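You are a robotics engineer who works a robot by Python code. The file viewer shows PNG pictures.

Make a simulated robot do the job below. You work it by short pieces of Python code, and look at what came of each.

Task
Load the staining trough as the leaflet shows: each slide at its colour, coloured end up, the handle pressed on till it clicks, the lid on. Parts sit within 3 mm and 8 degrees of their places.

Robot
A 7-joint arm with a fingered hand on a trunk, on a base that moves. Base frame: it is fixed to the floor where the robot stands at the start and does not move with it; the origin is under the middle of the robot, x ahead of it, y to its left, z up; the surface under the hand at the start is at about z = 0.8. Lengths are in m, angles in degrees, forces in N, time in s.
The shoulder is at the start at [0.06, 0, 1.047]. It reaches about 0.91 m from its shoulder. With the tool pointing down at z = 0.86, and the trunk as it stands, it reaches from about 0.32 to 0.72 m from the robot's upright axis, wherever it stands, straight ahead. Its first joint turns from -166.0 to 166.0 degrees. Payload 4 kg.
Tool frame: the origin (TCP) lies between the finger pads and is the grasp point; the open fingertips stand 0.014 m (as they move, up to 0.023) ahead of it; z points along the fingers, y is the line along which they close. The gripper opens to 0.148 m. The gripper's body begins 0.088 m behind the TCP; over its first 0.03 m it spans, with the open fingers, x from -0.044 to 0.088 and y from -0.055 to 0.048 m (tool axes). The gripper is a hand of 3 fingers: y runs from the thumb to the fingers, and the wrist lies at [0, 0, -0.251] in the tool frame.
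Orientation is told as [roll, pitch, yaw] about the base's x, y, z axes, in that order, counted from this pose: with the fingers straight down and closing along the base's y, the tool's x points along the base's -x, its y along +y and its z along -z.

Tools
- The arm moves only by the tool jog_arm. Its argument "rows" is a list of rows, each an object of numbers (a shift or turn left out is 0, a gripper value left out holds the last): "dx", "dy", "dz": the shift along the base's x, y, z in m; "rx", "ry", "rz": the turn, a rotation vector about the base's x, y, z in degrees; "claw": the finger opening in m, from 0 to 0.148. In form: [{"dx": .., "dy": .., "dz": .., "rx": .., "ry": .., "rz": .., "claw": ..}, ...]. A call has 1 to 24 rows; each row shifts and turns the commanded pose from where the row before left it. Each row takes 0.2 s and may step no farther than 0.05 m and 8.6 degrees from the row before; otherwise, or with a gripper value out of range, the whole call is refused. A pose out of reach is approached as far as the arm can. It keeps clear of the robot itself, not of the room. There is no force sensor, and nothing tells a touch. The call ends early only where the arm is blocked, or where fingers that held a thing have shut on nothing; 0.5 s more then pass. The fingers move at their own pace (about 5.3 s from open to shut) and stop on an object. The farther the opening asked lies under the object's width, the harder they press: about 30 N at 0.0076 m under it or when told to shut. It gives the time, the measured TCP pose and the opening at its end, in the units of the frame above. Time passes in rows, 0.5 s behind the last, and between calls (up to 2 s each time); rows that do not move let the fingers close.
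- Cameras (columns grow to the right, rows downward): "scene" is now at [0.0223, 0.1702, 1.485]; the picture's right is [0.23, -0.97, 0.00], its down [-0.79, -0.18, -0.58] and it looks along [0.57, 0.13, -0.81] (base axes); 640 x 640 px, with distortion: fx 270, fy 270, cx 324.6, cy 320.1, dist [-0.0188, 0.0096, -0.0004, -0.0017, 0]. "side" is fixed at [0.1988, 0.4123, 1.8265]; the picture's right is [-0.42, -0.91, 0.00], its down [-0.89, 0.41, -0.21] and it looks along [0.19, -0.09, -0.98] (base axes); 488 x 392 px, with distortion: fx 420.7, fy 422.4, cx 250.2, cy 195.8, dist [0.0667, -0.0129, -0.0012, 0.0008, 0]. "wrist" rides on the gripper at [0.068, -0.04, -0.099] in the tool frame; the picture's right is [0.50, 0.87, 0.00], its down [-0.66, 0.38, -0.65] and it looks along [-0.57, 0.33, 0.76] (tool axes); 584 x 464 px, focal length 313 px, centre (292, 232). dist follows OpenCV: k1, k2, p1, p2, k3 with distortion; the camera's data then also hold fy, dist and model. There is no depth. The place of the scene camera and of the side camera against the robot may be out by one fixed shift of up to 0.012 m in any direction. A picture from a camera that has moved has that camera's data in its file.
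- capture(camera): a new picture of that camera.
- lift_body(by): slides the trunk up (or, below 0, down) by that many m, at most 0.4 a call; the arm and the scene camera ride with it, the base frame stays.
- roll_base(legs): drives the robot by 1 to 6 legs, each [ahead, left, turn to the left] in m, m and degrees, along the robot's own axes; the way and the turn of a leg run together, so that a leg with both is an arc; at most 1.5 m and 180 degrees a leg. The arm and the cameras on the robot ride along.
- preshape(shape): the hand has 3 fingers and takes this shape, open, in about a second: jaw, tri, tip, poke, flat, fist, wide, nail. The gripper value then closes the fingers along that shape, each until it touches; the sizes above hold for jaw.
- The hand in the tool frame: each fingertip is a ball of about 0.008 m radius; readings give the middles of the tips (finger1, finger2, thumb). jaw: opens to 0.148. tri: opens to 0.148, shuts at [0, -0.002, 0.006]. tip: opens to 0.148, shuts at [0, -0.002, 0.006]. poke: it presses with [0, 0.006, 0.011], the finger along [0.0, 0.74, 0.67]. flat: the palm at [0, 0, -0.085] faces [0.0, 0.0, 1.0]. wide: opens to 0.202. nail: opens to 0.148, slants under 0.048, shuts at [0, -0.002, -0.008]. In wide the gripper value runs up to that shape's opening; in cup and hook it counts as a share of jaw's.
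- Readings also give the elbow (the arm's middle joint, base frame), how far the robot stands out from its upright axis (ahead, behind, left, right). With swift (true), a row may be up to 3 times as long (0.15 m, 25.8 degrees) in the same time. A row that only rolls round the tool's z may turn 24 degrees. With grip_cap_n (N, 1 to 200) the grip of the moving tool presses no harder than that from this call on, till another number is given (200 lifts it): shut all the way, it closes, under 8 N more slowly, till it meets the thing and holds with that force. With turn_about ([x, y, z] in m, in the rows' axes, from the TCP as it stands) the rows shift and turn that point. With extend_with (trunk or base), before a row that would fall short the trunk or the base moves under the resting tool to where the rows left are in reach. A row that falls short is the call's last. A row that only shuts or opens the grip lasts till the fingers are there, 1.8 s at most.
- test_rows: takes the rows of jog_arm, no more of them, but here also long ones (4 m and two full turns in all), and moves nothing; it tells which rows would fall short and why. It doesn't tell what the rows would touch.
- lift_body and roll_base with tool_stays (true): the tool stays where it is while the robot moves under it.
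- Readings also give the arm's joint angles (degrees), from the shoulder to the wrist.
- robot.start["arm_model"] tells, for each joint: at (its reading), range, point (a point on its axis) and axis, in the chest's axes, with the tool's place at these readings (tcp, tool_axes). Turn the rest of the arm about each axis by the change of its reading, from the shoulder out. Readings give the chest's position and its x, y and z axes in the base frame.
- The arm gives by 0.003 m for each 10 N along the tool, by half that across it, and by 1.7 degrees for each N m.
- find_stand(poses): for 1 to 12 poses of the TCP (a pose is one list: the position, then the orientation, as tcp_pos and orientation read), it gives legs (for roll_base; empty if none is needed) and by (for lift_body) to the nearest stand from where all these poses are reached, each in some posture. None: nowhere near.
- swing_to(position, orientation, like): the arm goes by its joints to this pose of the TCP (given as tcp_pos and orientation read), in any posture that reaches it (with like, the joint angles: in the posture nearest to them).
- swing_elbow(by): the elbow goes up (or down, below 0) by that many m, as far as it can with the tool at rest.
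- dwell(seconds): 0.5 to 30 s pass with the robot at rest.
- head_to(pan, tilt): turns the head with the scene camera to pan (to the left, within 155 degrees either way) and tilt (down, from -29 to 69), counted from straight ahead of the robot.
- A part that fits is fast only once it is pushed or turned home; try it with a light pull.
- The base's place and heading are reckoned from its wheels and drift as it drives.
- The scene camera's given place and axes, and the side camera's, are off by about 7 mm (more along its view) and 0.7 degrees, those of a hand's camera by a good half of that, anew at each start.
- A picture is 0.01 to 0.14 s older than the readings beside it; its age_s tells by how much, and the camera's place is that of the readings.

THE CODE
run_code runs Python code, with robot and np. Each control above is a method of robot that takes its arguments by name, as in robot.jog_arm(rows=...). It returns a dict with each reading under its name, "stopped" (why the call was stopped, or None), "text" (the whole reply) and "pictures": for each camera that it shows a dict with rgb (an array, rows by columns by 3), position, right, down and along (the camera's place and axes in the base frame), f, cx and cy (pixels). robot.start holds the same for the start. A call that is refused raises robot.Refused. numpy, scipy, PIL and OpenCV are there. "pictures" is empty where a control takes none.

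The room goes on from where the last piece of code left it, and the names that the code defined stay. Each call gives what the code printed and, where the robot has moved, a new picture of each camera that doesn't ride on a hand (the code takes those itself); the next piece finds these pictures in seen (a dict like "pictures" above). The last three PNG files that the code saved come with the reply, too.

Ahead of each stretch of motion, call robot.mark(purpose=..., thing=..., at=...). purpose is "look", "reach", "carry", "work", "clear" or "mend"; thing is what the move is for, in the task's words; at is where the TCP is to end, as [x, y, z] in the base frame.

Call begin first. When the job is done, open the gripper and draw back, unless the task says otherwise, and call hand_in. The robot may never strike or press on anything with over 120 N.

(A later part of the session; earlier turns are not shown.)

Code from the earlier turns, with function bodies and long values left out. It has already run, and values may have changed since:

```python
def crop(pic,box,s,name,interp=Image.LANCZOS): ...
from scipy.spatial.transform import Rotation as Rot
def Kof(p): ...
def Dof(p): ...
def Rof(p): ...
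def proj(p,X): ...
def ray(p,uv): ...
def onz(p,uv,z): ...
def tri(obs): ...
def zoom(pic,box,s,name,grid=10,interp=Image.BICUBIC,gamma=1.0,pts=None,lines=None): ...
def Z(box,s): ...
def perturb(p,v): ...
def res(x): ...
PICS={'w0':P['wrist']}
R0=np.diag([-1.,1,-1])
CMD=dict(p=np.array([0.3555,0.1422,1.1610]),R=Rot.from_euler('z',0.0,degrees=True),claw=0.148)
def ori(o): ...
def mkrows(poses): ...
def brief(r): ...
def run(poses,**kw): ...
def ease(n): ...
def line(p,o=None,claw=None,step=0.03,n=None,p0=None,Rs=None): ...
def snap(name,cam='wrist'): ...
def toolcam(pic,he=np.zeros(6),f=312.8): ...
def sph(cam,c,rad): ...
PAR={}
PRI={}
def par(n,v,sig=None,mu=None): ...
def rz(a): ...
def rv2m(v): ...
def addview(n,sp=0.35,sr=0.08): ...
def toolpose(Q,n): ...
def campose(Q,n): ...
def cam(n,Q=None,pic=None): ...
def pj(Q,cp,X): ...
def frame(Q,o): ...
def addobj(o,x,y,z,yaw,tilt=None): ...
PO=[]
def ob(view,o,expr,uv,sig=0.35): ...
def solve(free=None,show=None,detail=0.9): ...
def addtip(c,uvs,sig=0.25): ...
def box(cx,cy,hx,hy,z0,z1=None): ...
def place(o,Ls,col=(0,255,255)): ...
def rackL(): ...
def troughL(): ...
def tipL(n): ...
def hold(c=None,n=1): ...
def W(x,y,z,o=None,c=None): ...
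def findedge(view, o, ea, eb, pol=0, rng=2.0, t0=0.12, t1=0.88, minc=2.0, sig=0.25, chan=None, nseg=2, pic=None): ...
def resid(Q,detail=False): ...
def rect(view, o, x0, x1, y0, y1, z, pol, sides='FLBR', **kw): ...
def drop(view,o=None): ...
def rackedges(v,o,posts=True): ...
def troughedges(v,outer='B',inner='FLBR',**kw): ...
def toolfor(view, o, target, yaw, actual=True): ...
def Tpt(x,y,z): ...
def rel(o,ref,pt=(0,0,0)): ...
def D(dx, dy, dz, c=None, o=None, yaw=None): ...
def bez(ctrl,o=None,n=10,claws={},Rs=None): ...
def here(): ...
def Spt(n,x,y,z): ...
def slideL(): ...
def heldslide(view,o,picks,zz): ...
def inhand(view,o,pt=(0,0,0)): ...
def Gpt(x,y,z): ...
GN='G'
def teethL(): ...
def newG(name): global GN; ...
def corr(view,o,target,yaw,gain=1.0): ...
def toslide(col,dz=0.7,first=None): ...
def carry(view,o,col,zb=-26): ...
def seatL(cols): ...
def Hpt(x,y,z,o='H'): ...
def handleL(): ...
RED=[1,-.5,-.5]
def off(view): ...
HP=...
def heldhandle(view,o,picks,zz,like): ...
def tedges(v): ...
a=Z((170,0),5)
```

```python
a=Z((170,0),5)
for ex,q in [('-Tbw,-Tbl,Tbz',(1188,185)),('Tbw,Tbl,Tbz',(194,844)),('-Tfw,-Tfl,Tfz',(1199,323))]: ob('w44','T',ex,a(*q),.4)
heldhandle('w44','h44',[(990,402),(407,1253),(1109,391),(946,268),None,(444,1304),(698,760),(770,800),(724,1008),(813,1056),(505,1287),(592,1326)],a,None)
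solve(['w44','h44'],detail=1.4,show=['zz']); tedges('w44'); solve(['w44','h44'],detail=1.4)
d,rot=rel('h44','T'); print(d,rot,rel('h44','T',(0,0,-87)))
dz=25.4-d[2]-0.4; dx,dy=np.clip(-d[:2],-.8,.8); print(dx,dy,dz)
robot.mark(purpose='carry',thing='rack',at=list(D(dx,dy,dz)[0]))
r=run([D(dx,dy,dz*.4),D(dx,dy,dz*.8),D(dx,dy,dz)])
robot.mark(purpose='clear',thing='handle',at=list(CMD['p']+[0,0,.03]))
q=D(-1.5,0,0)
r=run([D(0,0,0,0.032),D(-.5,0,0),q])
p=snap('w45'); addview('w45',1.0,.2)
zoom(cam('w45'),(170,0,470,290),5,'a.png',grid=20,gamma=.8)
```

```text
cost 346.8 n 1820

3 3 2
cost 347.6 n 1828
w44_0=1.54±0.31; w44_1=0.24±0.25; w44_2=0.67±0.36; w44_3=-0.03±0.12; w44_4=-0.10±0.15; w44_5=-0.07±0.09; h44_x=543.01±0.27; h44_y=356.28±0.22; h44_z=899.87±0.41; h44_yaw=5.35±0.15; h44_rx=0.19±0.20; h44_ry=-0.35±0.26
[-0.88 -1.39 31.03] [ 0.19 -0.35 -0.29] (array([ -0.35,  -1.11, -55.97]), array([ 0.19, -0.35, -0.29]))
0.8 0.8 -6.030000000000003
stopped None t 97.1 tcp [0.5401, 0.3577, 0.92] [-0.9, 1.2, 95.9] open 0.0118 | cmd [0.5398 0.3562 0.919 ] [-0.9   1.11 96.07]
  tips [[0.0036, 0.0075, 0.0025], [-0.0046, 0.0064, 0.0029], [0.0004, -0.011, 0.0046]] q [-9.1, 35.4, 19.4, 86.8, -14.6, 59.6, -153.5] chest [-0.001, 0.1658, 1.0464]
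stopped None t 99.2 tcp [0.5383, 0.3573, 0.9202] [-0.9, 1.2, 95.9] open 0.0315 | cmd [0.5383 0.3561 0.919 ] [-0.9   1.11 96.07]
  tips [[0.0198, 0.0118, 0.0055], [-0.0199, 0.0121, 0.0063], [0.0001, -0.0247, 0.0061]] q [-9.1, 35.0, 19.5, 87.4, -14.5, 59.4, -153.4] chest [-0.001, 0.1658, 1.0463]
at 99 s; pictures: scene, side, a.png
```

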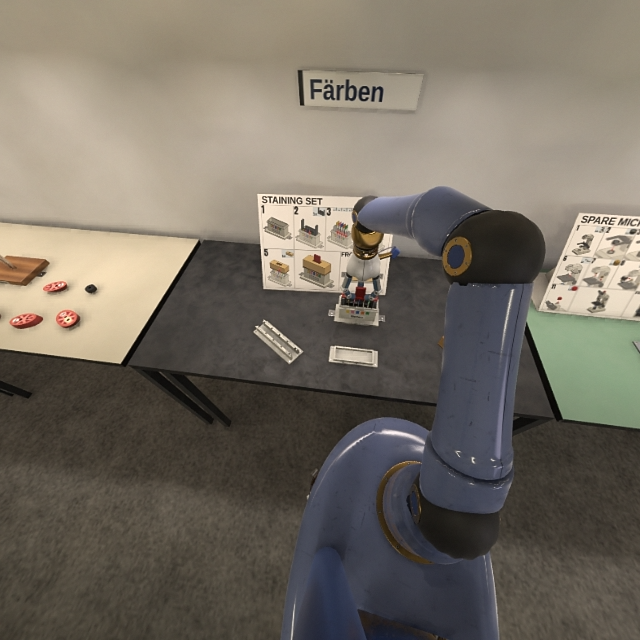

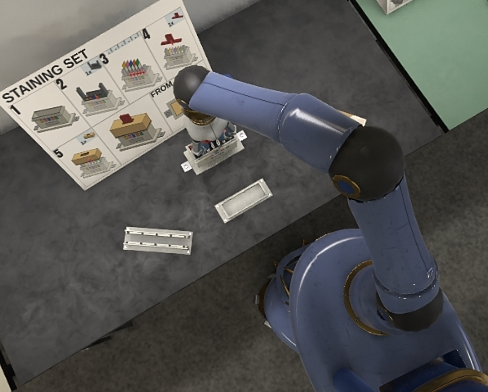

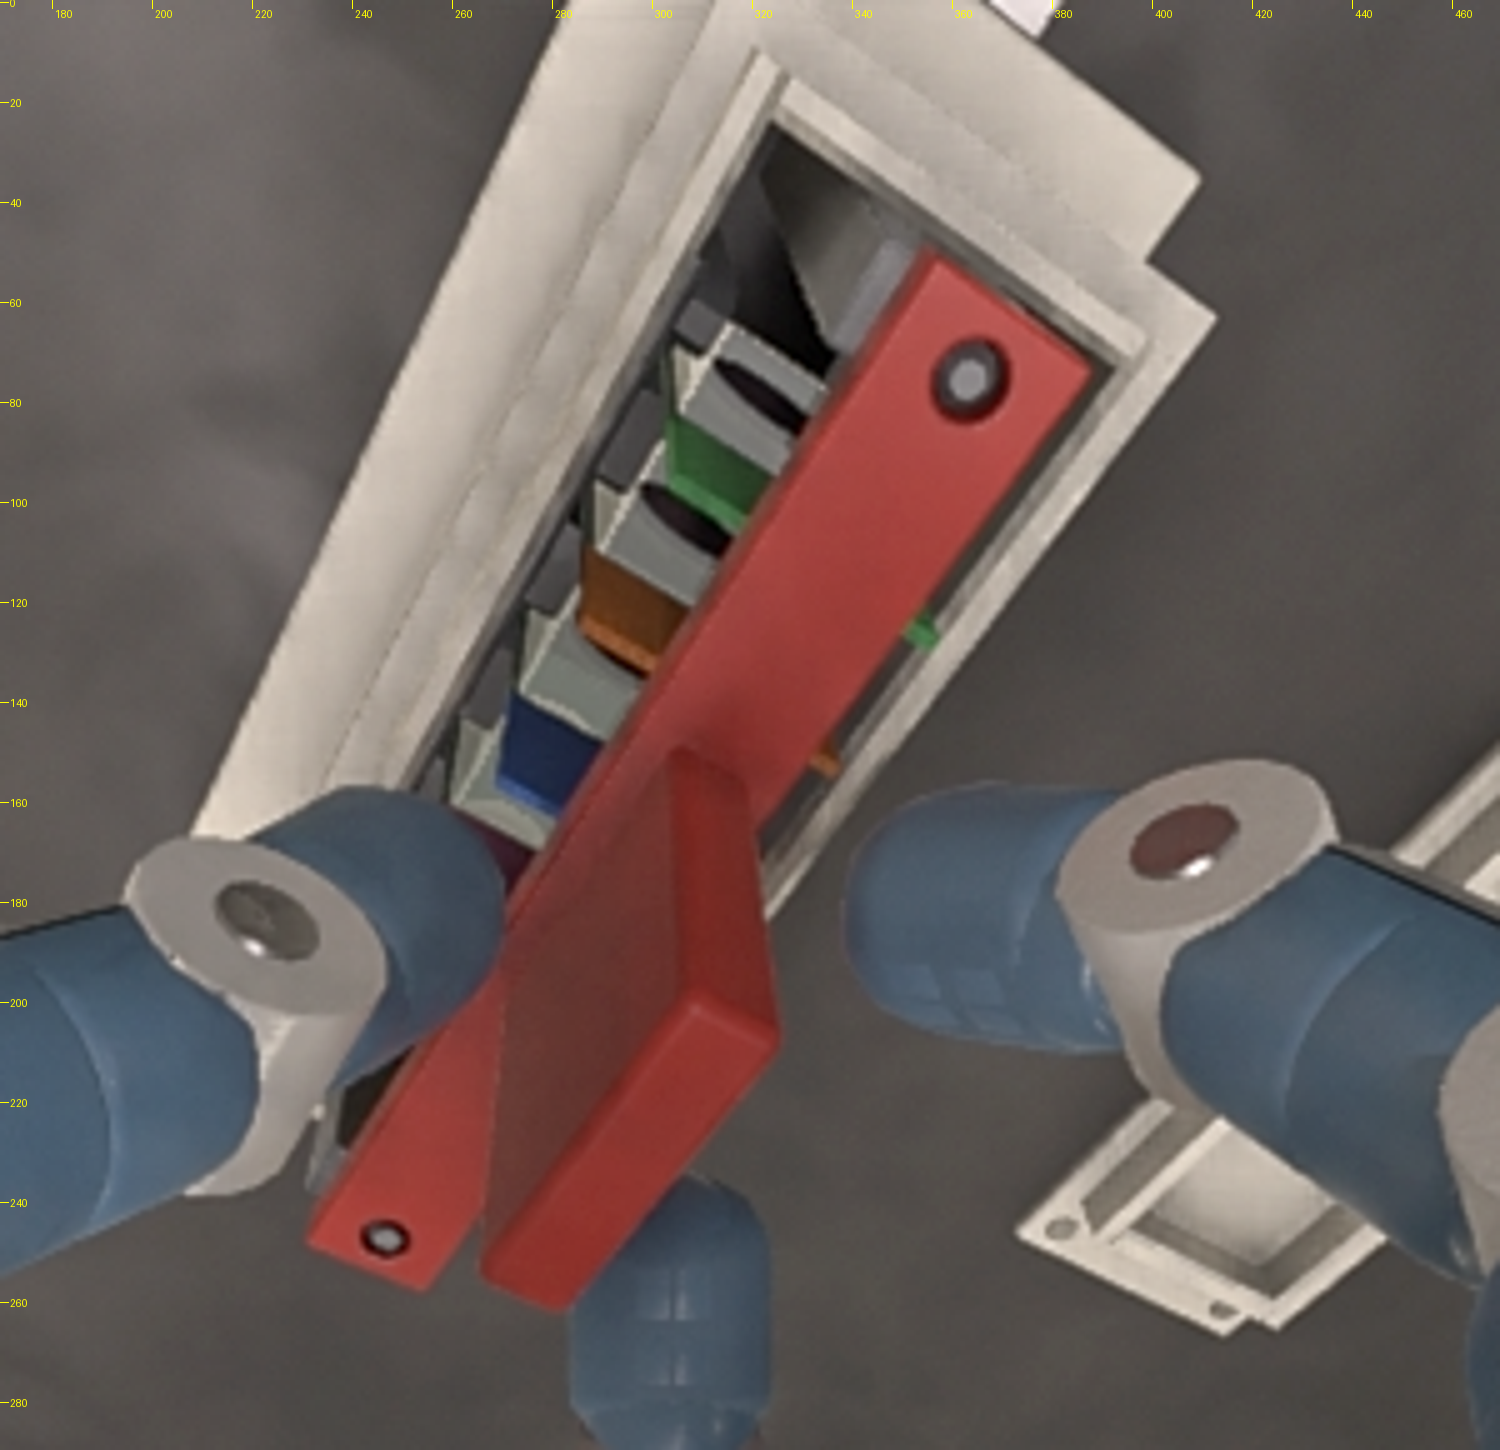

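```python
a=Z((170,0),5)
for ex,q in [('-Tbw,-Tbl,Tbz',(1203,178)),('-Tfw,-Tfl,Tfz',(1219,317))]: ob('w45','T',ex,a(*q),.4)
for ex,q in [('Bw,Bl,0',(1014,1234)),('-Bw,Bl,0',(1223,1337)),('Bsw,Bsl,Bsz',(1061,1229)),('-Bsw,Bsl,Bsz',(1223,1310))]: ob('w45','B',ex,a(*q),.5)
heldhandle('w45','h45',[(971,381),(385,1239),(1094,370),(927,245),(303,1244),(426,1293),(677,744),(748,783),(696,992),(785,1037),(477,1274),(562,1314)],a,None)
solve(['w45','h45'],detail=1.4,show=['zz'])
findedge('w45','T','Tbw,-50,Tbz','Tbw,55,Tbz',pol=1,nseg=3);findedge('w45','T','-Tfw,10,Tfz','-Tfw,-Tfl,Tfz',pol=1,nseg=3)
solve(['w45','h45'],detail=1.4); print(rel('h45','T'))
g=Hpt(-12.5,0,34,'L')-[.3,1.5,.5]; print(g)
robot.mark(purpose='reach',thing='lid',at=list(Hpt(-11,0,-6,'L')/1000))
ps=[D(-.5,0,5),D(-1,0,15,0.090),D(-2,0,28)]; s0=ps[-1][0]*1000
ps+=bez([s0,s0+[0,0,35],g+[0,0,70],g],44.74,14)
print(np.array([q[0]*1000 for q in ps]).round(0).tolist())
r=run(ps)
p=snap('w46'); addview('w46',.8,.15)
def lidL(): Q=PAR; return box(0,0,Q['Lw'],Q['Ll'],0,-Q['Lh'])+box(0,0,Q['Lsw'],Q['Lsl'],0)
zoom(cam('w46'),(0,0,584,464),2,'b.png',grid=50,lines=place('L',lidL()))
zoom(cam('w46'),(150,0,450,270),5,'a.png',grid=20,gamma=.8)
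```

```text
cost 355.7 n 1876

cost 356.4 n 1882
w45_0=1.58±0.18; w45_1=0.13±0.23; w45_2=0.73±0.24; w45_3=-0.03±0.13; w45_4=-0.12±0.09; w45_5=0.05±0.08; h45_x=544.37±0.17; h45_y=357.29±0.20; h45_z=894.67±0.30; h45_yaw=5.14±0.13; h45_rx=-0.11±0.20; h45_ry=-0.27±0.22
(array([ 0.58, -0.52, 25.82]), array([-0.12, -0.27, -0.5 ]))
[460.8102583   49.59955688 873.29536715]
[[538.0, 356.0, 924.0], [537.0, 356.0, 934.0], [536.0, 356.0, 947.0], [534.0, 345.0, 956.0], [529.0, 327.0, 959.0], [524.0, 304.0, 960.0], [517.0, 279.0, 959.0], [511.0, 251.0, 957.0], [503.0, 222.0, 953.0], [496.0, 193.0, 948.0], [489.0, 164.0, 941.0], [482.0, 135.0, 933.0], [476.0, 109.0, 924.0], [470.0, 86.0, 914.0], [465.0, 67.0, 901.0], [462.0, 54.0, 887.0], [461.0, 50.0, 873.0]]
stopped None t 103.1 tcp [0.459, 0.0512, 0.8726] [-0.1, 0.2, 44.6] open 0.0894 | cmd [0.4608 0.0496 0.8733] [ 0.    0.   44.74]
  tips [[0.0462, 0.0268, 0.0062], [-0.0457, 0.026, 0.0068], [-0.0004, -0.0513, 0.0067]] q [18.2, 24.4, 2.8, 113.5, -1.9, 42.1, -148.9] chest [-0.0011, 0.1658, 1.0465]
at 103 s; pictures: scene, side, b.png, a.png
```

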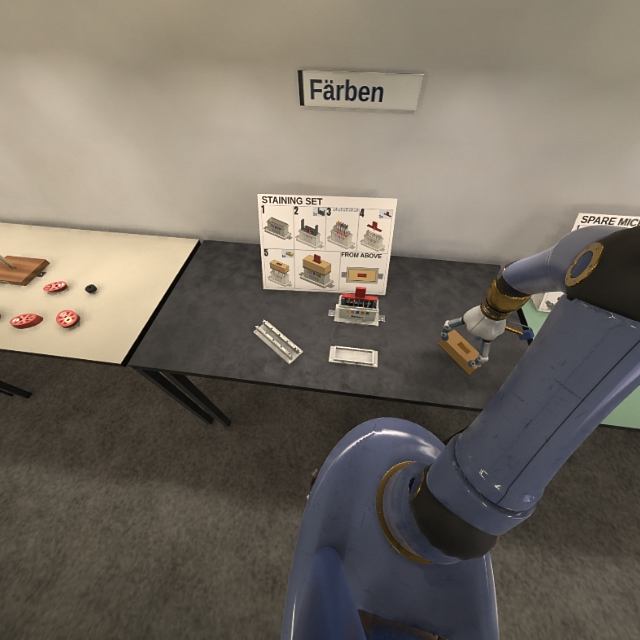

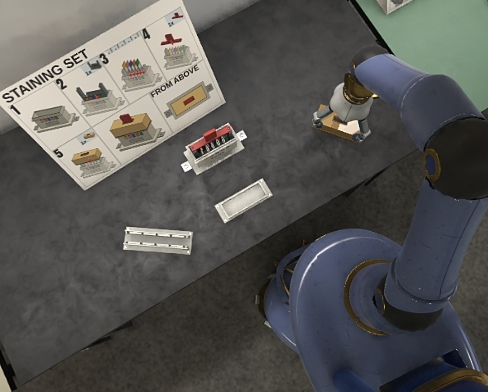

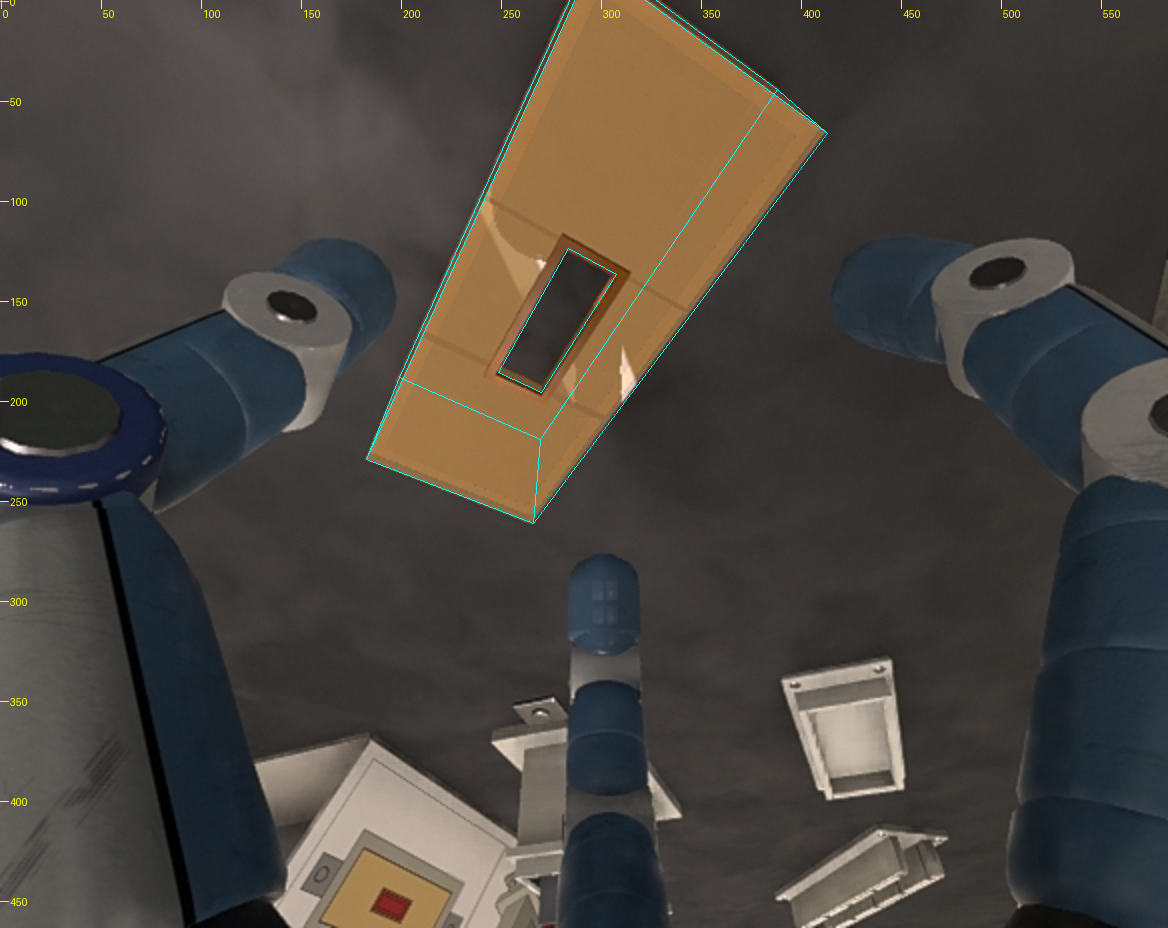

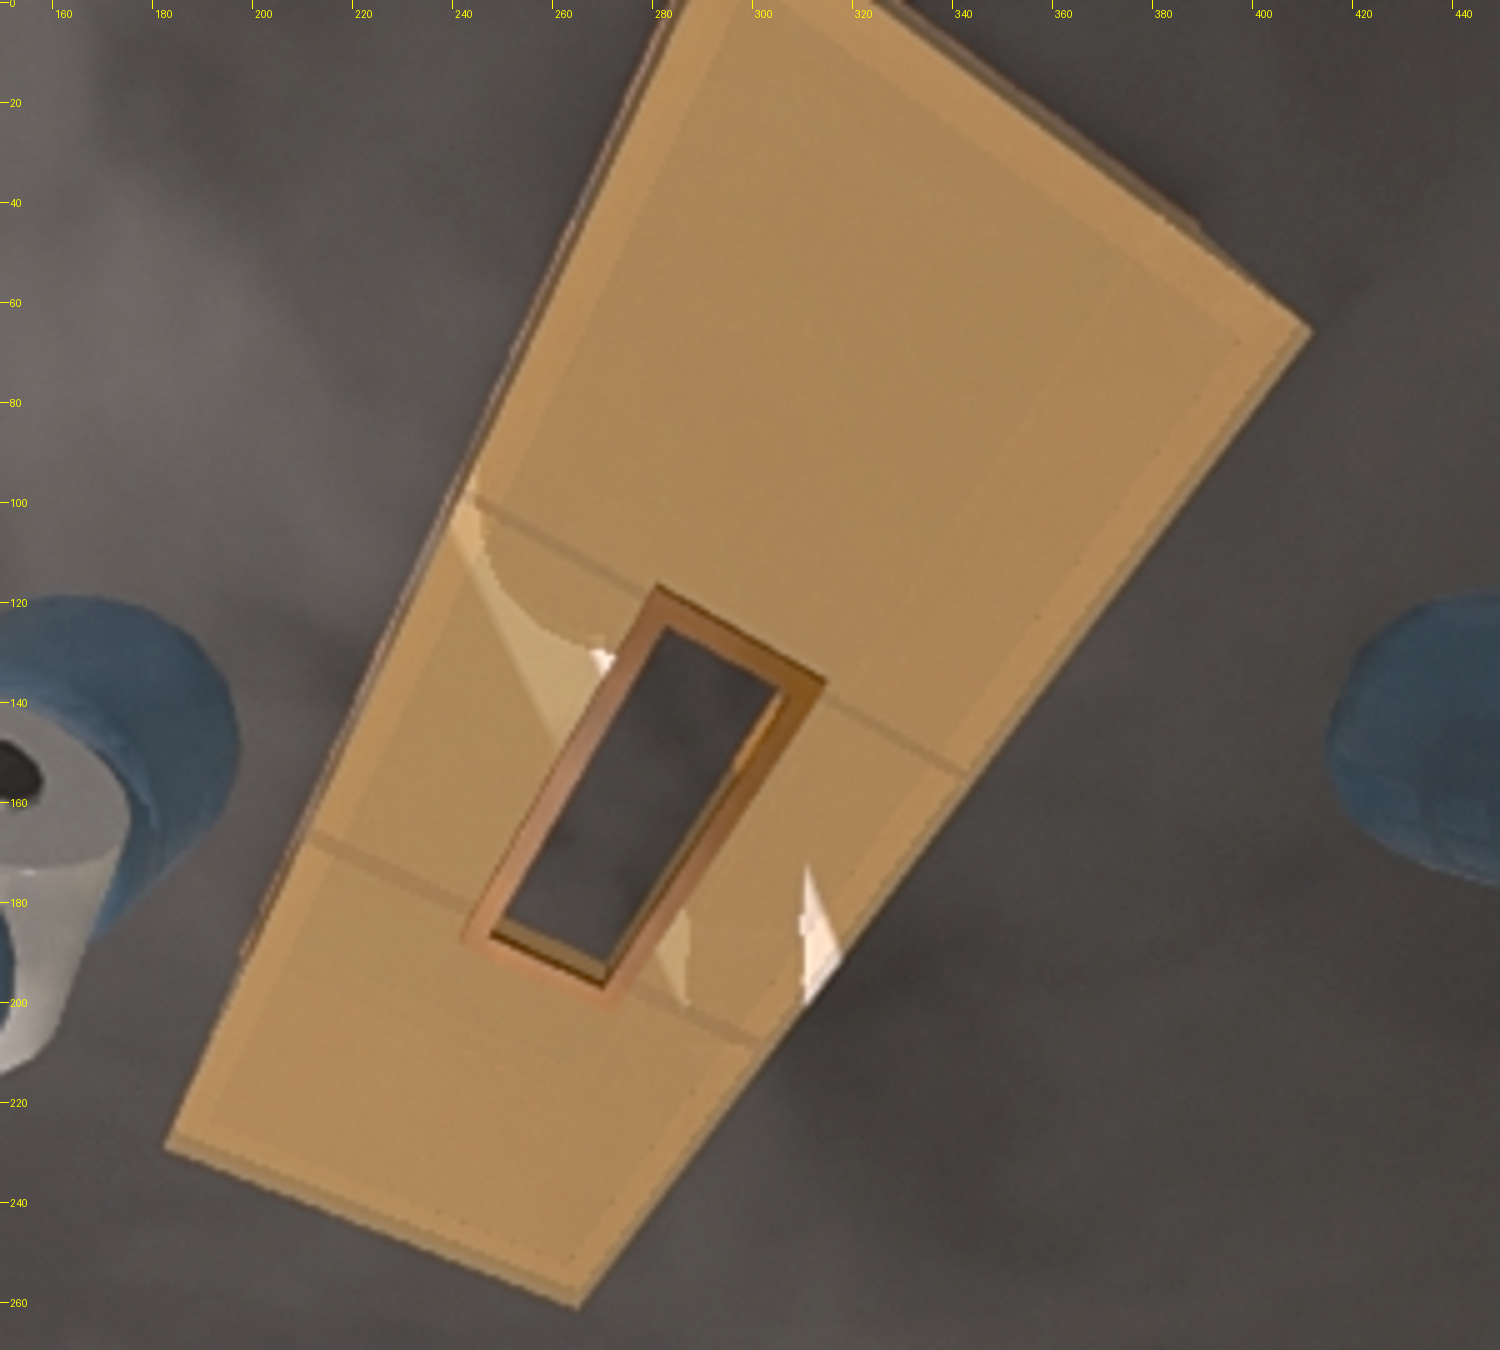

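```python
a=Z((150,0),5);b=Z((0,0),2)
par('Lcw',8,3);par('Lcl',19.7,3)
for ex,q in [('-Lw,-Ll,0',(1315,331)),('Lw,Ll,0',(163,1146)),('-Lw,Ll,0',(579,1311)),('Lcw,-Lcl,0',(657,582)),('-Lcw,-Lcl,0',(828,679)),('Lsw,Lsl,0.6',(487,937)),('-Lsw,Lsl,0.6',(605,992)),('Lsw,-Lsl,0.6',(667,625))]: ob('w46','L',ex,a(*q),.4)
for ex,q in [('Bw,-Bl,0',(781,678)),('-Bw,-Bl,0',(891,659))]: ob('w46','B',ex,b(*q),.7)
PRI['table']=(799.4,.6);PRI['Hb']=(6,.3)
solve(['w46','L','w37','w38','H','table','w0_','w1_'],detail=1.6,show=['L','w46','table','H_z'])
print(off('w46'))
g=Hpt(-11,0,-6,'L')-off('w46'); yw=PAR['L_yaw']+90; print(g,yw)
r=run([W(*(g+[-.7,.7,31]),yw),W(*(g+[-.7,.7,17]),yw),W(*(g+[-.3,.3,5]),yw),W(*g,yw)])
p=snap('w47'); addview('w47',.8,.15)
zoom(cam('w47'),(0,0,584,464),2,'b.png',grid=50,lines=place('L',lidL())+tipL('w47'))
```

```text
cost 368.5 n 1910
L_x=469.96±0.24; L_y=42.24±0.21; L_z=839.75±0.42; L_yaw=-45.33±0.10; Lw=24.83±0.11; Ll=59.82±0.15; Lh=39.54±0.41; Lsw=6.04±0.11; Lsl=17.45±0.12; H_z=805.36±0.36; table=800.19±0.39; w46_0=-0.23±0.26; w46_1=0.08±0.29; w46_2=-0.42±0.41; w46_3=0.08±0.11; w46_4=-0.06±0.13; w46_5=-0.04±0.09; Lcw=8.21±0.12; Lcl=19.78±0.16
[-0.82724828  0.89848825 -0.54157415]
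[463.05876494  49.16052048 834.29127502] 44.66726555210647
stopped None t 104.2 tcp [0.4633, 0.0517, 0.8349] [-0.1, 0.2, 44.6] open 0.0894 | cmd [0.4631 0.0492 0.8343] [ 0.    0.   44.67]
  tips [[0.0462, 0.0268, 0.0062], [-0.0457, 0.026, 0.0068], [-0.0004, -0.0513, 0.0067]] q [18.0, 29.3, 2.8, 114.0, -2.6, 36.7, -148.3] chest [-0.0009, 0.1657, 1.0465]
at 104 s; pictures: scene, side, b.png
```

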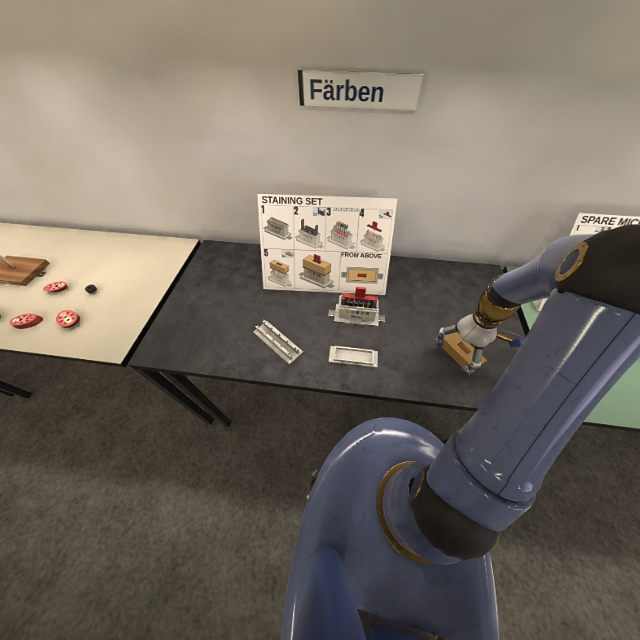

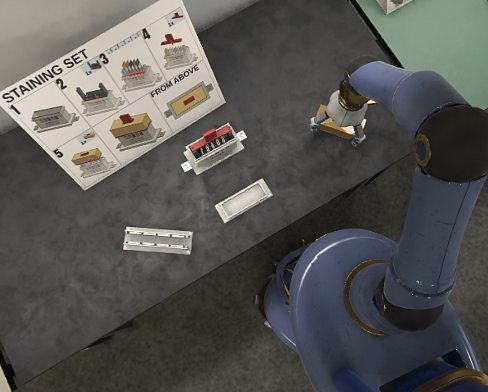

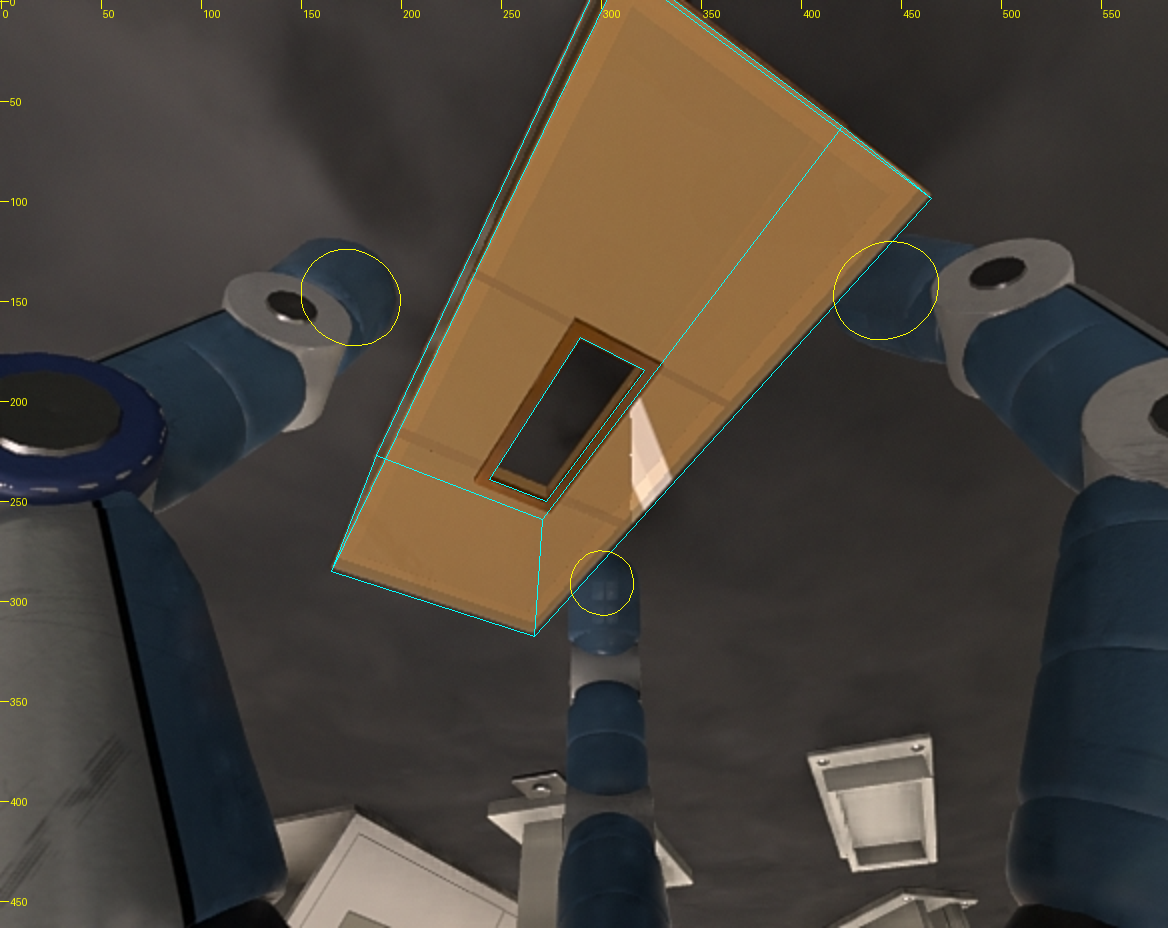

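```python
r=run(hold(0.062,3),grip_cap_n=14)
p=snap('w48'); addview('w48',.8,.15)
zoom(cam('w48'),(130,0,500,340),4,'a.png',grid=20,gamma=.8)
```

```text
stopped None t 105.9 tcp [0.4632, 0.051, 0.8351] [-0.2, 0.2, 44.7] open 0.0598 | cmd [0.4631 0.0492 0.8343] [ 0.    0.   44.67]
  tips [[0.0273, 0.019, 0.0055], [-0.0269, 0.0195, 0.0054], [-0.0003, -0.0414, 0.0064]] q [18.0, 29.2, 2.8, 114.0, -2.6, 36.7, -148.2] chest [-0.001, 0.1657, 1.0465]
at 106 s; pictures: scene, side, a.png
```

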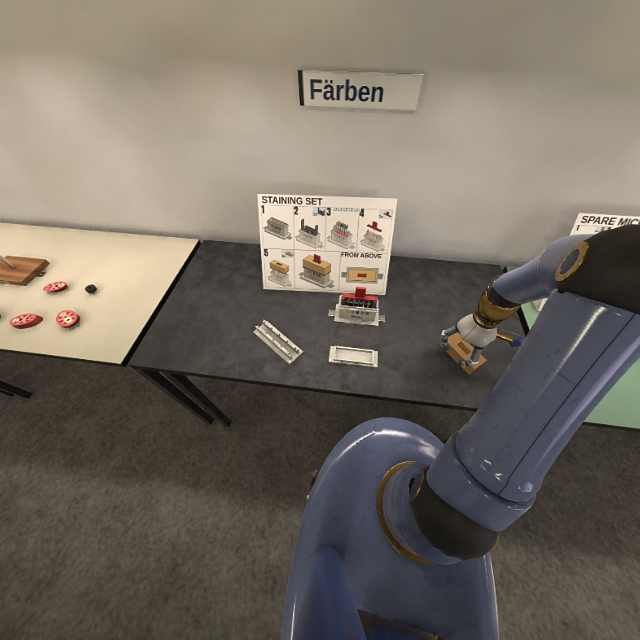

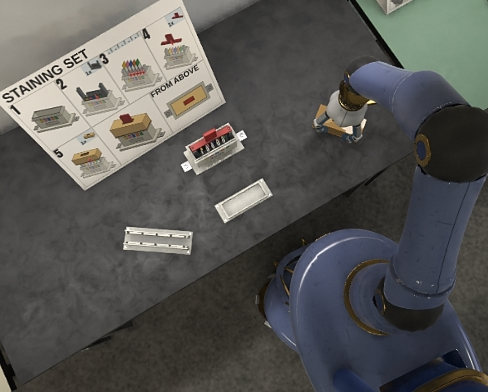

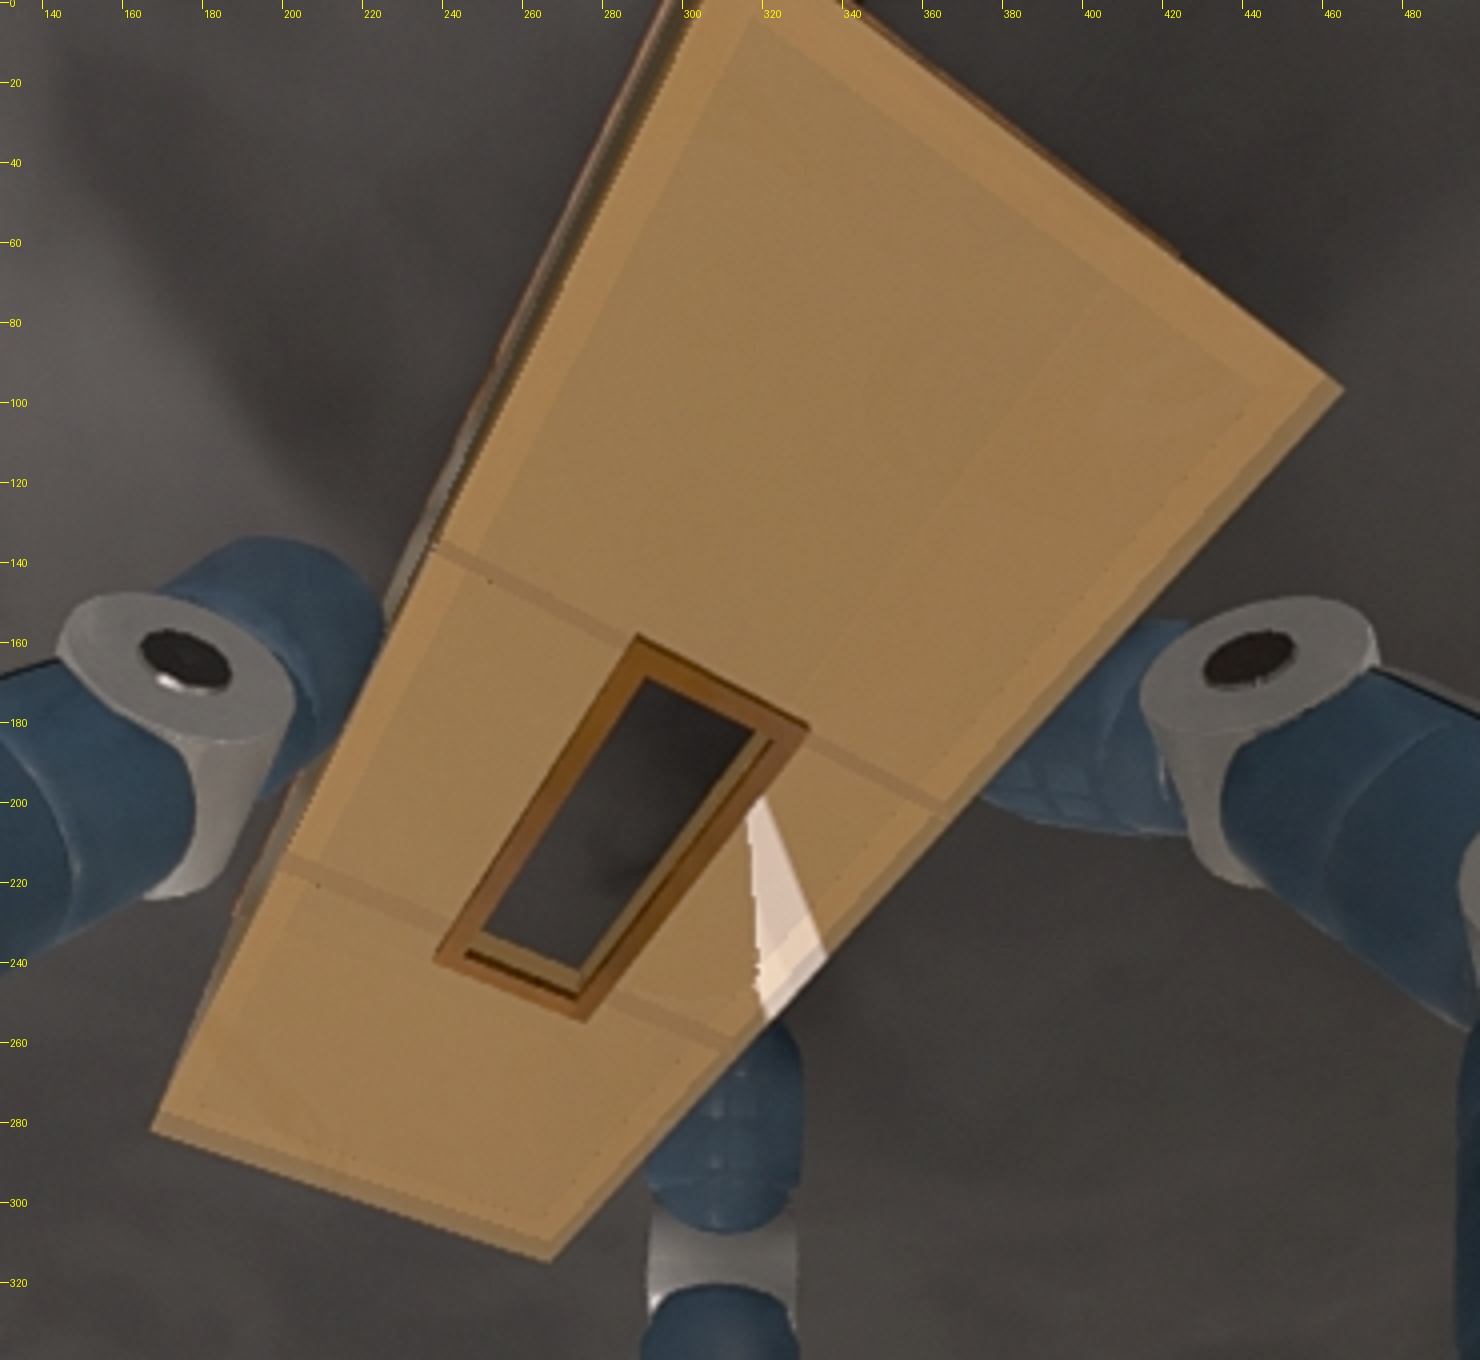

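```python
LP=['-Lw,-Ll,0','Lw,Ll,0','-Lw,Ll,0','Lcw,-Lcl,0','-Lcw,-Lcl,0','Lcw,Lcl,Lcz','-Lcw,Lcl,Lcz','Lsw,-Lsl,Lcz','Lsw,Lsl,Lcz','-Lsw,Lsl,Lcz']
par('Lcz',1.0,.5)
def heldlid(view,o,picks,zz):
    t,R=toolpose(PAR,view); c=t+R@[0,-11,-5]; yaw=Rot.from_matrix(R@R0).as_euler('xyz',degrees=True)[2]-90
    addobj(o,*c,yaw,tilt=3)
    for ex,q in zip(LP,picks):
        if q: ob(view,o,ex,zz(*q),.4)
a=Z((130,0),4)
heldlid('w48','l48',[(1346,389),(149,1131),(550,1264),(637,631),(812,725),(431,960),(585,1024),(646,676),(463,956),(577,1002)],a)
PRI['l48_rx']=(0,.5);PRI['l48_ry']=(0,.7)
PO[:]=[e for e in PO if not(e[0]=='w46' and '0.6' in e[2])]
solve(['l48','L','w46'],detail=1.4); print(inhand('w48','l48'))
pp,RR=toolfor('w48','l48',Tpt(0,0,74),PAR['T_yaw']); e=pp*1000-[1.8,1.3,.7]; print(e,RR.as_euler('xyz',degrees=True))
robot.mark(purpose='carry',thing='lid',at=list(pp-[0,0,.042]))
s0=here()
ps=bez([s0,s0+[0,0,150],e+[-25,-130,62],e+[0,0,62],e+[0,0,28]],RR,16)+[W(*(e+[0,0,dz]),RR) for dz in(15,5,0)]
print(np.array([q[0]*1000 for q in ps]).round(0).tolist())
print(robot.test_rows(rows=mkrows(ps))['text'])
```

```text
cost 366.2 n 1943
L_x=469.98±0.12; L_y=42.23±0.11; L_z=839.72±0.28; L_yaw=-45.39±0.10; Lw=24.79±0.08; Ll=59.84±0.12; Lh=39.51±0.30; Lsw=6.02±0.09; Lsl=17.31±0.10; w46_0=-0.13±0.18; w46_1=0.17±0.19; w46_2=-0.12±0.38; w46_3=0.01±0.11; w46_4=-0.04±0.13; w46_5=0.00±0.08; Lcw=8.31±0.07; Lcl=19.58±0.11; Lcz=1.31±0.19; l48_x=469.19±0.07; l48_y=41.64±0.15; l48_z=838.94±0.23; l48_yaw=-45.48±0.11; l48_rx=-0.04±0.16; l48_ry=0.13±0.29
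(array([ -1.54, -10.43,   4.18]), array([  0.23,   0.16, -90.21]))
[531.42611001 356.91942208 937.9211078 ] [-2.48800686e-01  4.36053680e-02  9.58520724e+01]
[[463.0, 50.0, 849.0], [464.0, 53.0, 868.0], [466.0, 60.0, 889.0], [469.0, 73.0, 911.0], [473.0, 91.0, 931.0], [478.0, 114.0, 949.0], [485.0, 141.0, 963.0], [491.0, 170.0, 973.0], [498.0, 199.0, 981.0], [504.0, 229.0, 986.0], [511.0, 258.0, 989.0], [517.0, 285.0, 990.0], [522.0, 310.0, 988.0], [526.0, 332.0, 985.0], [530.0, 349.0, 978.0], [531.0, 357.0, 966.0], [531.0, 357.0, 953.0], [531.0, 357.0, 943.0], [531.0, 357.0, 938.0]]
every row is in reach
fingertips at the last pose, as now bent (base frame): [[0.514, 0.329, 0.933], [0.509, 0.384, 0.933], [0.572, 0.363, 0.933]]
at 106 s; pictures: scene, side
```

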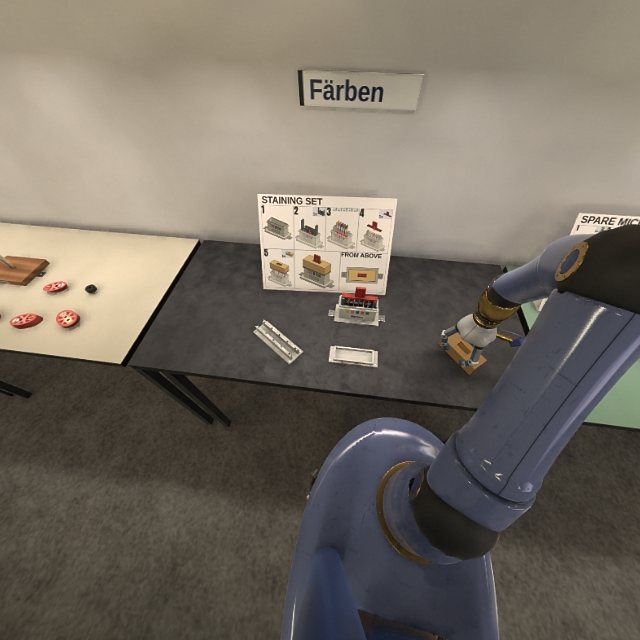

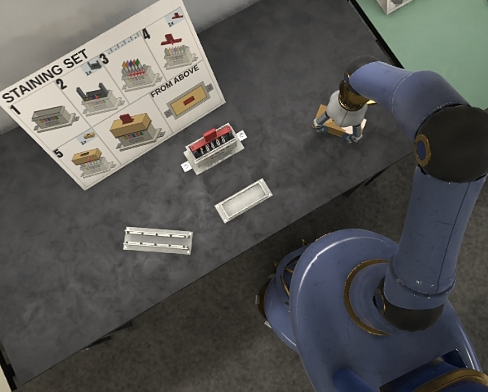

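```python
r=run(ps)
p=snap('w49'); addview('w49',1.0,.15)
zoom(cam('w49'),(130,0,500,340),4,'a.png',grid=20,gamma=.8)
zoom(cam('w49'),(0,0,584,464),2,'b.png',grid=50,lines=place('T',troughL())+place('h45',handleL(),(255,0,255)))
```

```text
stopped None t 110.2 tcp [0.532, 0.3593, 0.9374] [-0.3, 0.1, 95.7] open 0.0623 | cmd [0.5314 0.3569 0.9379] [-2.500e-01  4.000e-02  9.585e+01]
  tips [[0.0313, 0.0201, 0.0059], [-0.0311, 0.0199, 0.0062], [-0.0003, -0.0414, 0.0064]] q [-8.2, 33.1, 20.3, 87.4, -12.7, 61.5, -154.1] chest [-0.0009, 0.1658, 1.0467]
at 110 s; pictures: scene, side, a.png, b.png
```

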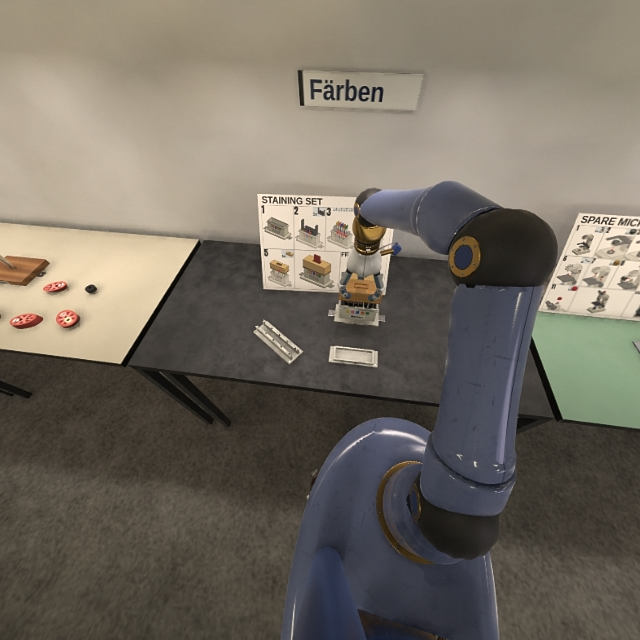

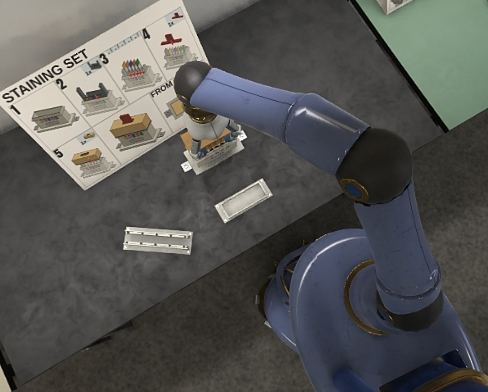

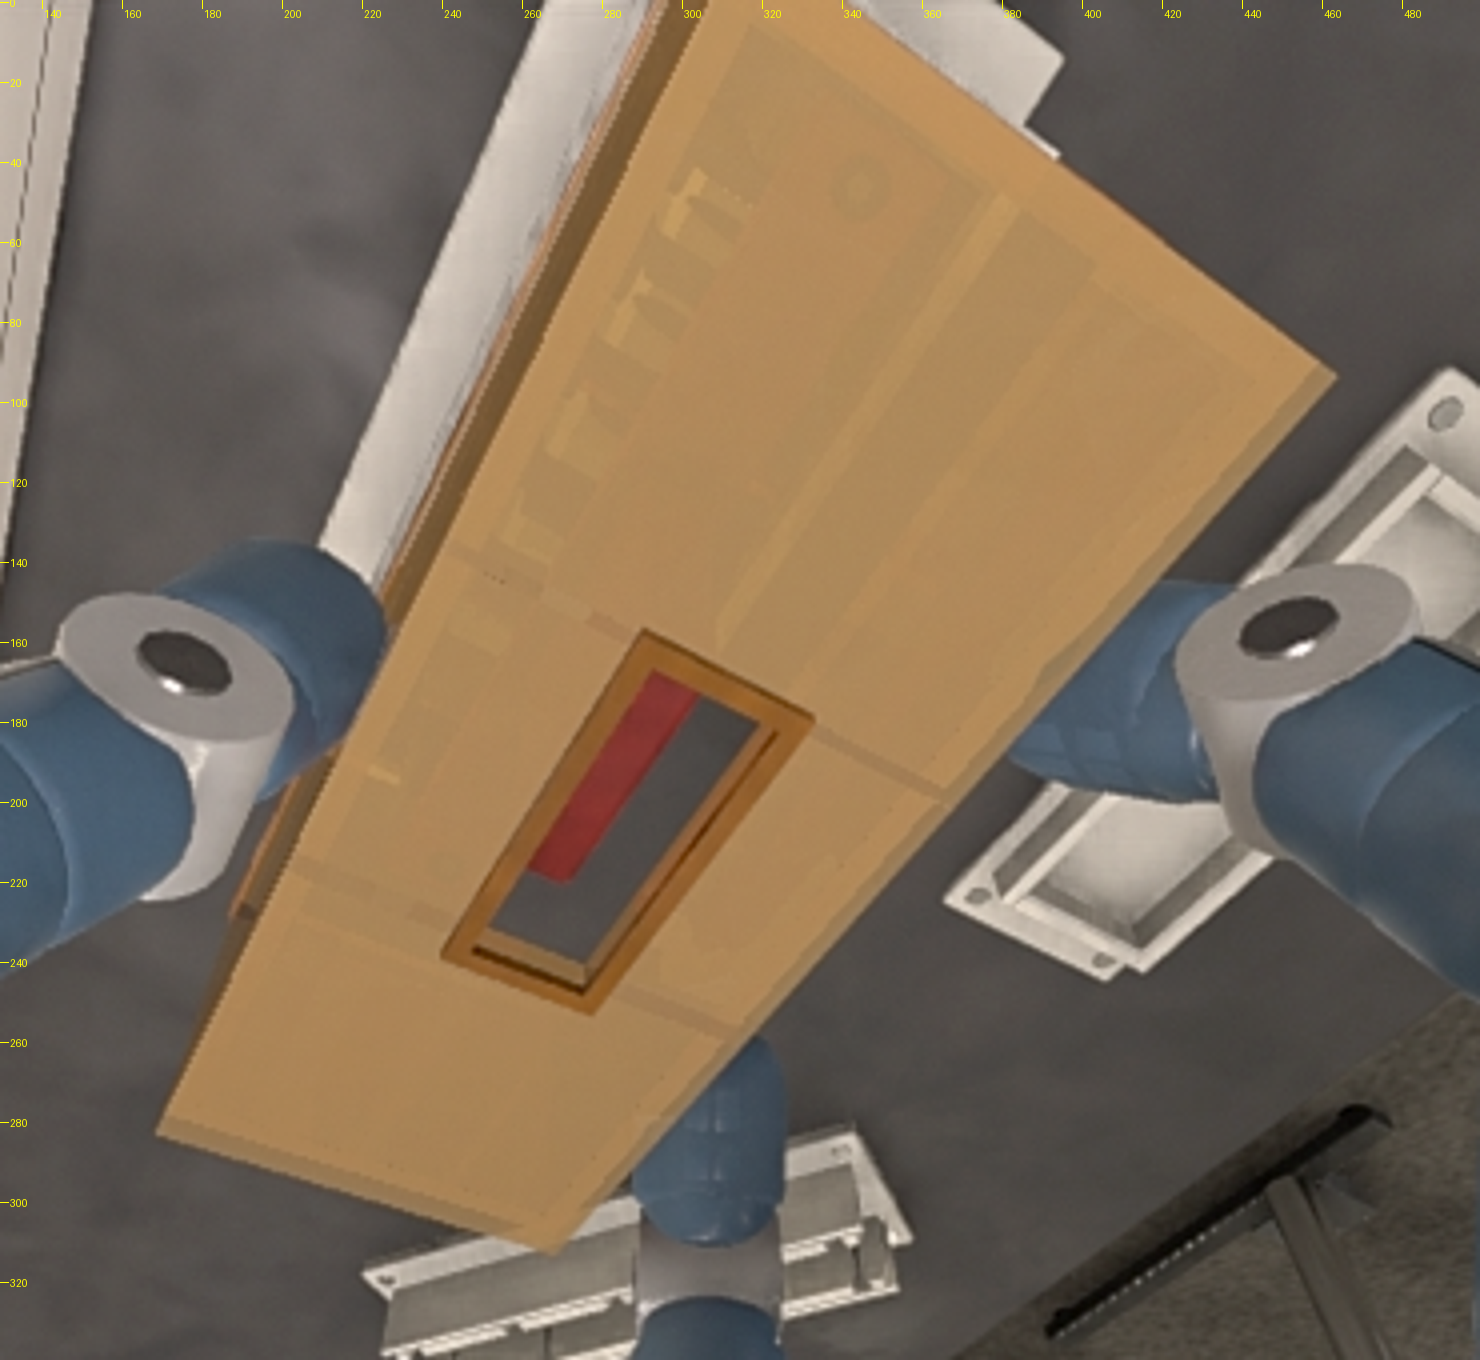

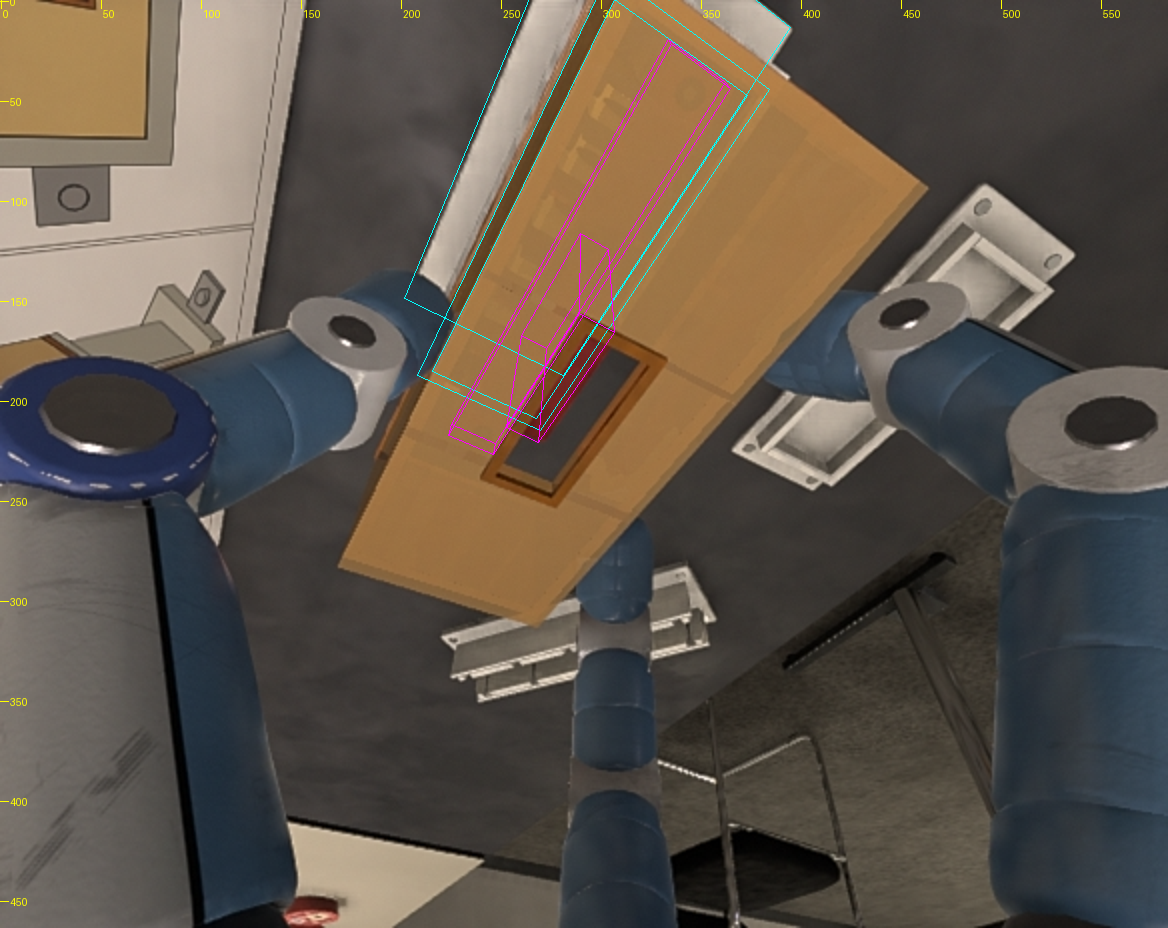

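```python
a=Z((130,0),4);b=Z((0,0),2)
for ex,q in [('-Tbw,-Tbl,Tbz',(1066,56)),('-Tfw,-Tfl,Tfz',(1062,154))]: ob('w49','T',ex,a(*q),.4)
for ex,q in [('Bw,Bl,0',(943,901)),('-Bw,Bl,0',(1105,982)),('Bsw,Bsl,Bsz',(979,896)),('-Bsw,Bsl,Bsz',(1103,961)),('Bsw,-Bsl,Bsz',(1445,413))]: ob('w49','B',ex,a(*q),.5)
ob('w49','h45','-Htw,Htl,Hth',a(569,886),.5);ob('w49','h45',HP[0],a(859,187),.5)
heldlid('w49','l49',[(1339,376),(154,1133),(557,1255),(643,627),(816,717),(439,956),(593,1017),(654,669),(471,952),(584,997)],a)
solve(['w49','l49'],detail=1.4,show=['zz'])
ORG=[1,0,-1]
def ledges(v,o): print(findedge(v,'T','Tbw,-45,Tbz','Tbw,50,Tbz',pol=1,nseg=3),findedge(v,o,'-Lw,-Ll,0','-Lw,Ll,0',chan=ORG,nseg=4),findedge(v,o,'-Lw,Ll,0','Lw,Ll,0',chan=ORG))
ledges('w49','l49')
solve(['w49','l49'],detail=1.4)
print(inhand('w49','l49'),off('w49'));print('top',rel('l49','T'),'bottom',rel('l49','T',(0,0,-40))[0],'vs tab',rel('l49','h45'))
```

```text
cost 375.0 n 1993

2 4 2
cost 376.7 n 2001
w49_0=1.13±0.15; w49_1=0.32±0.16; w49_2=0.38±0.25; w49_3=-0.04±0.09; w49_4=-0.03±0.06; w49_5=-0.09±0.07; l49_x=542.66±0.17; l49_y=357.69±0.18; l49_z=941.63±0.28; l49_yaw=5.59±0.11; l49_rx=0.49±0.14; l49_ry=-1.92±0.25
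(array([-1.78, -9.93,  3.16]), array([ -0.78,  -1.74, -90.06])) [1.19631004 1.56226997 0.48771297]
top (array([-1.080e+00,  4.000e-02,  7.279e+01]), array([ 0.49, -1.92, -0.05])) bottom [ 0.26  0.38 32.81] vs tab (array([-1.45,  0.46, 46.97]), array([ 0.61, -1.65,  0.45]))
at 110 s; pictures: none, as the robot has not moved
```

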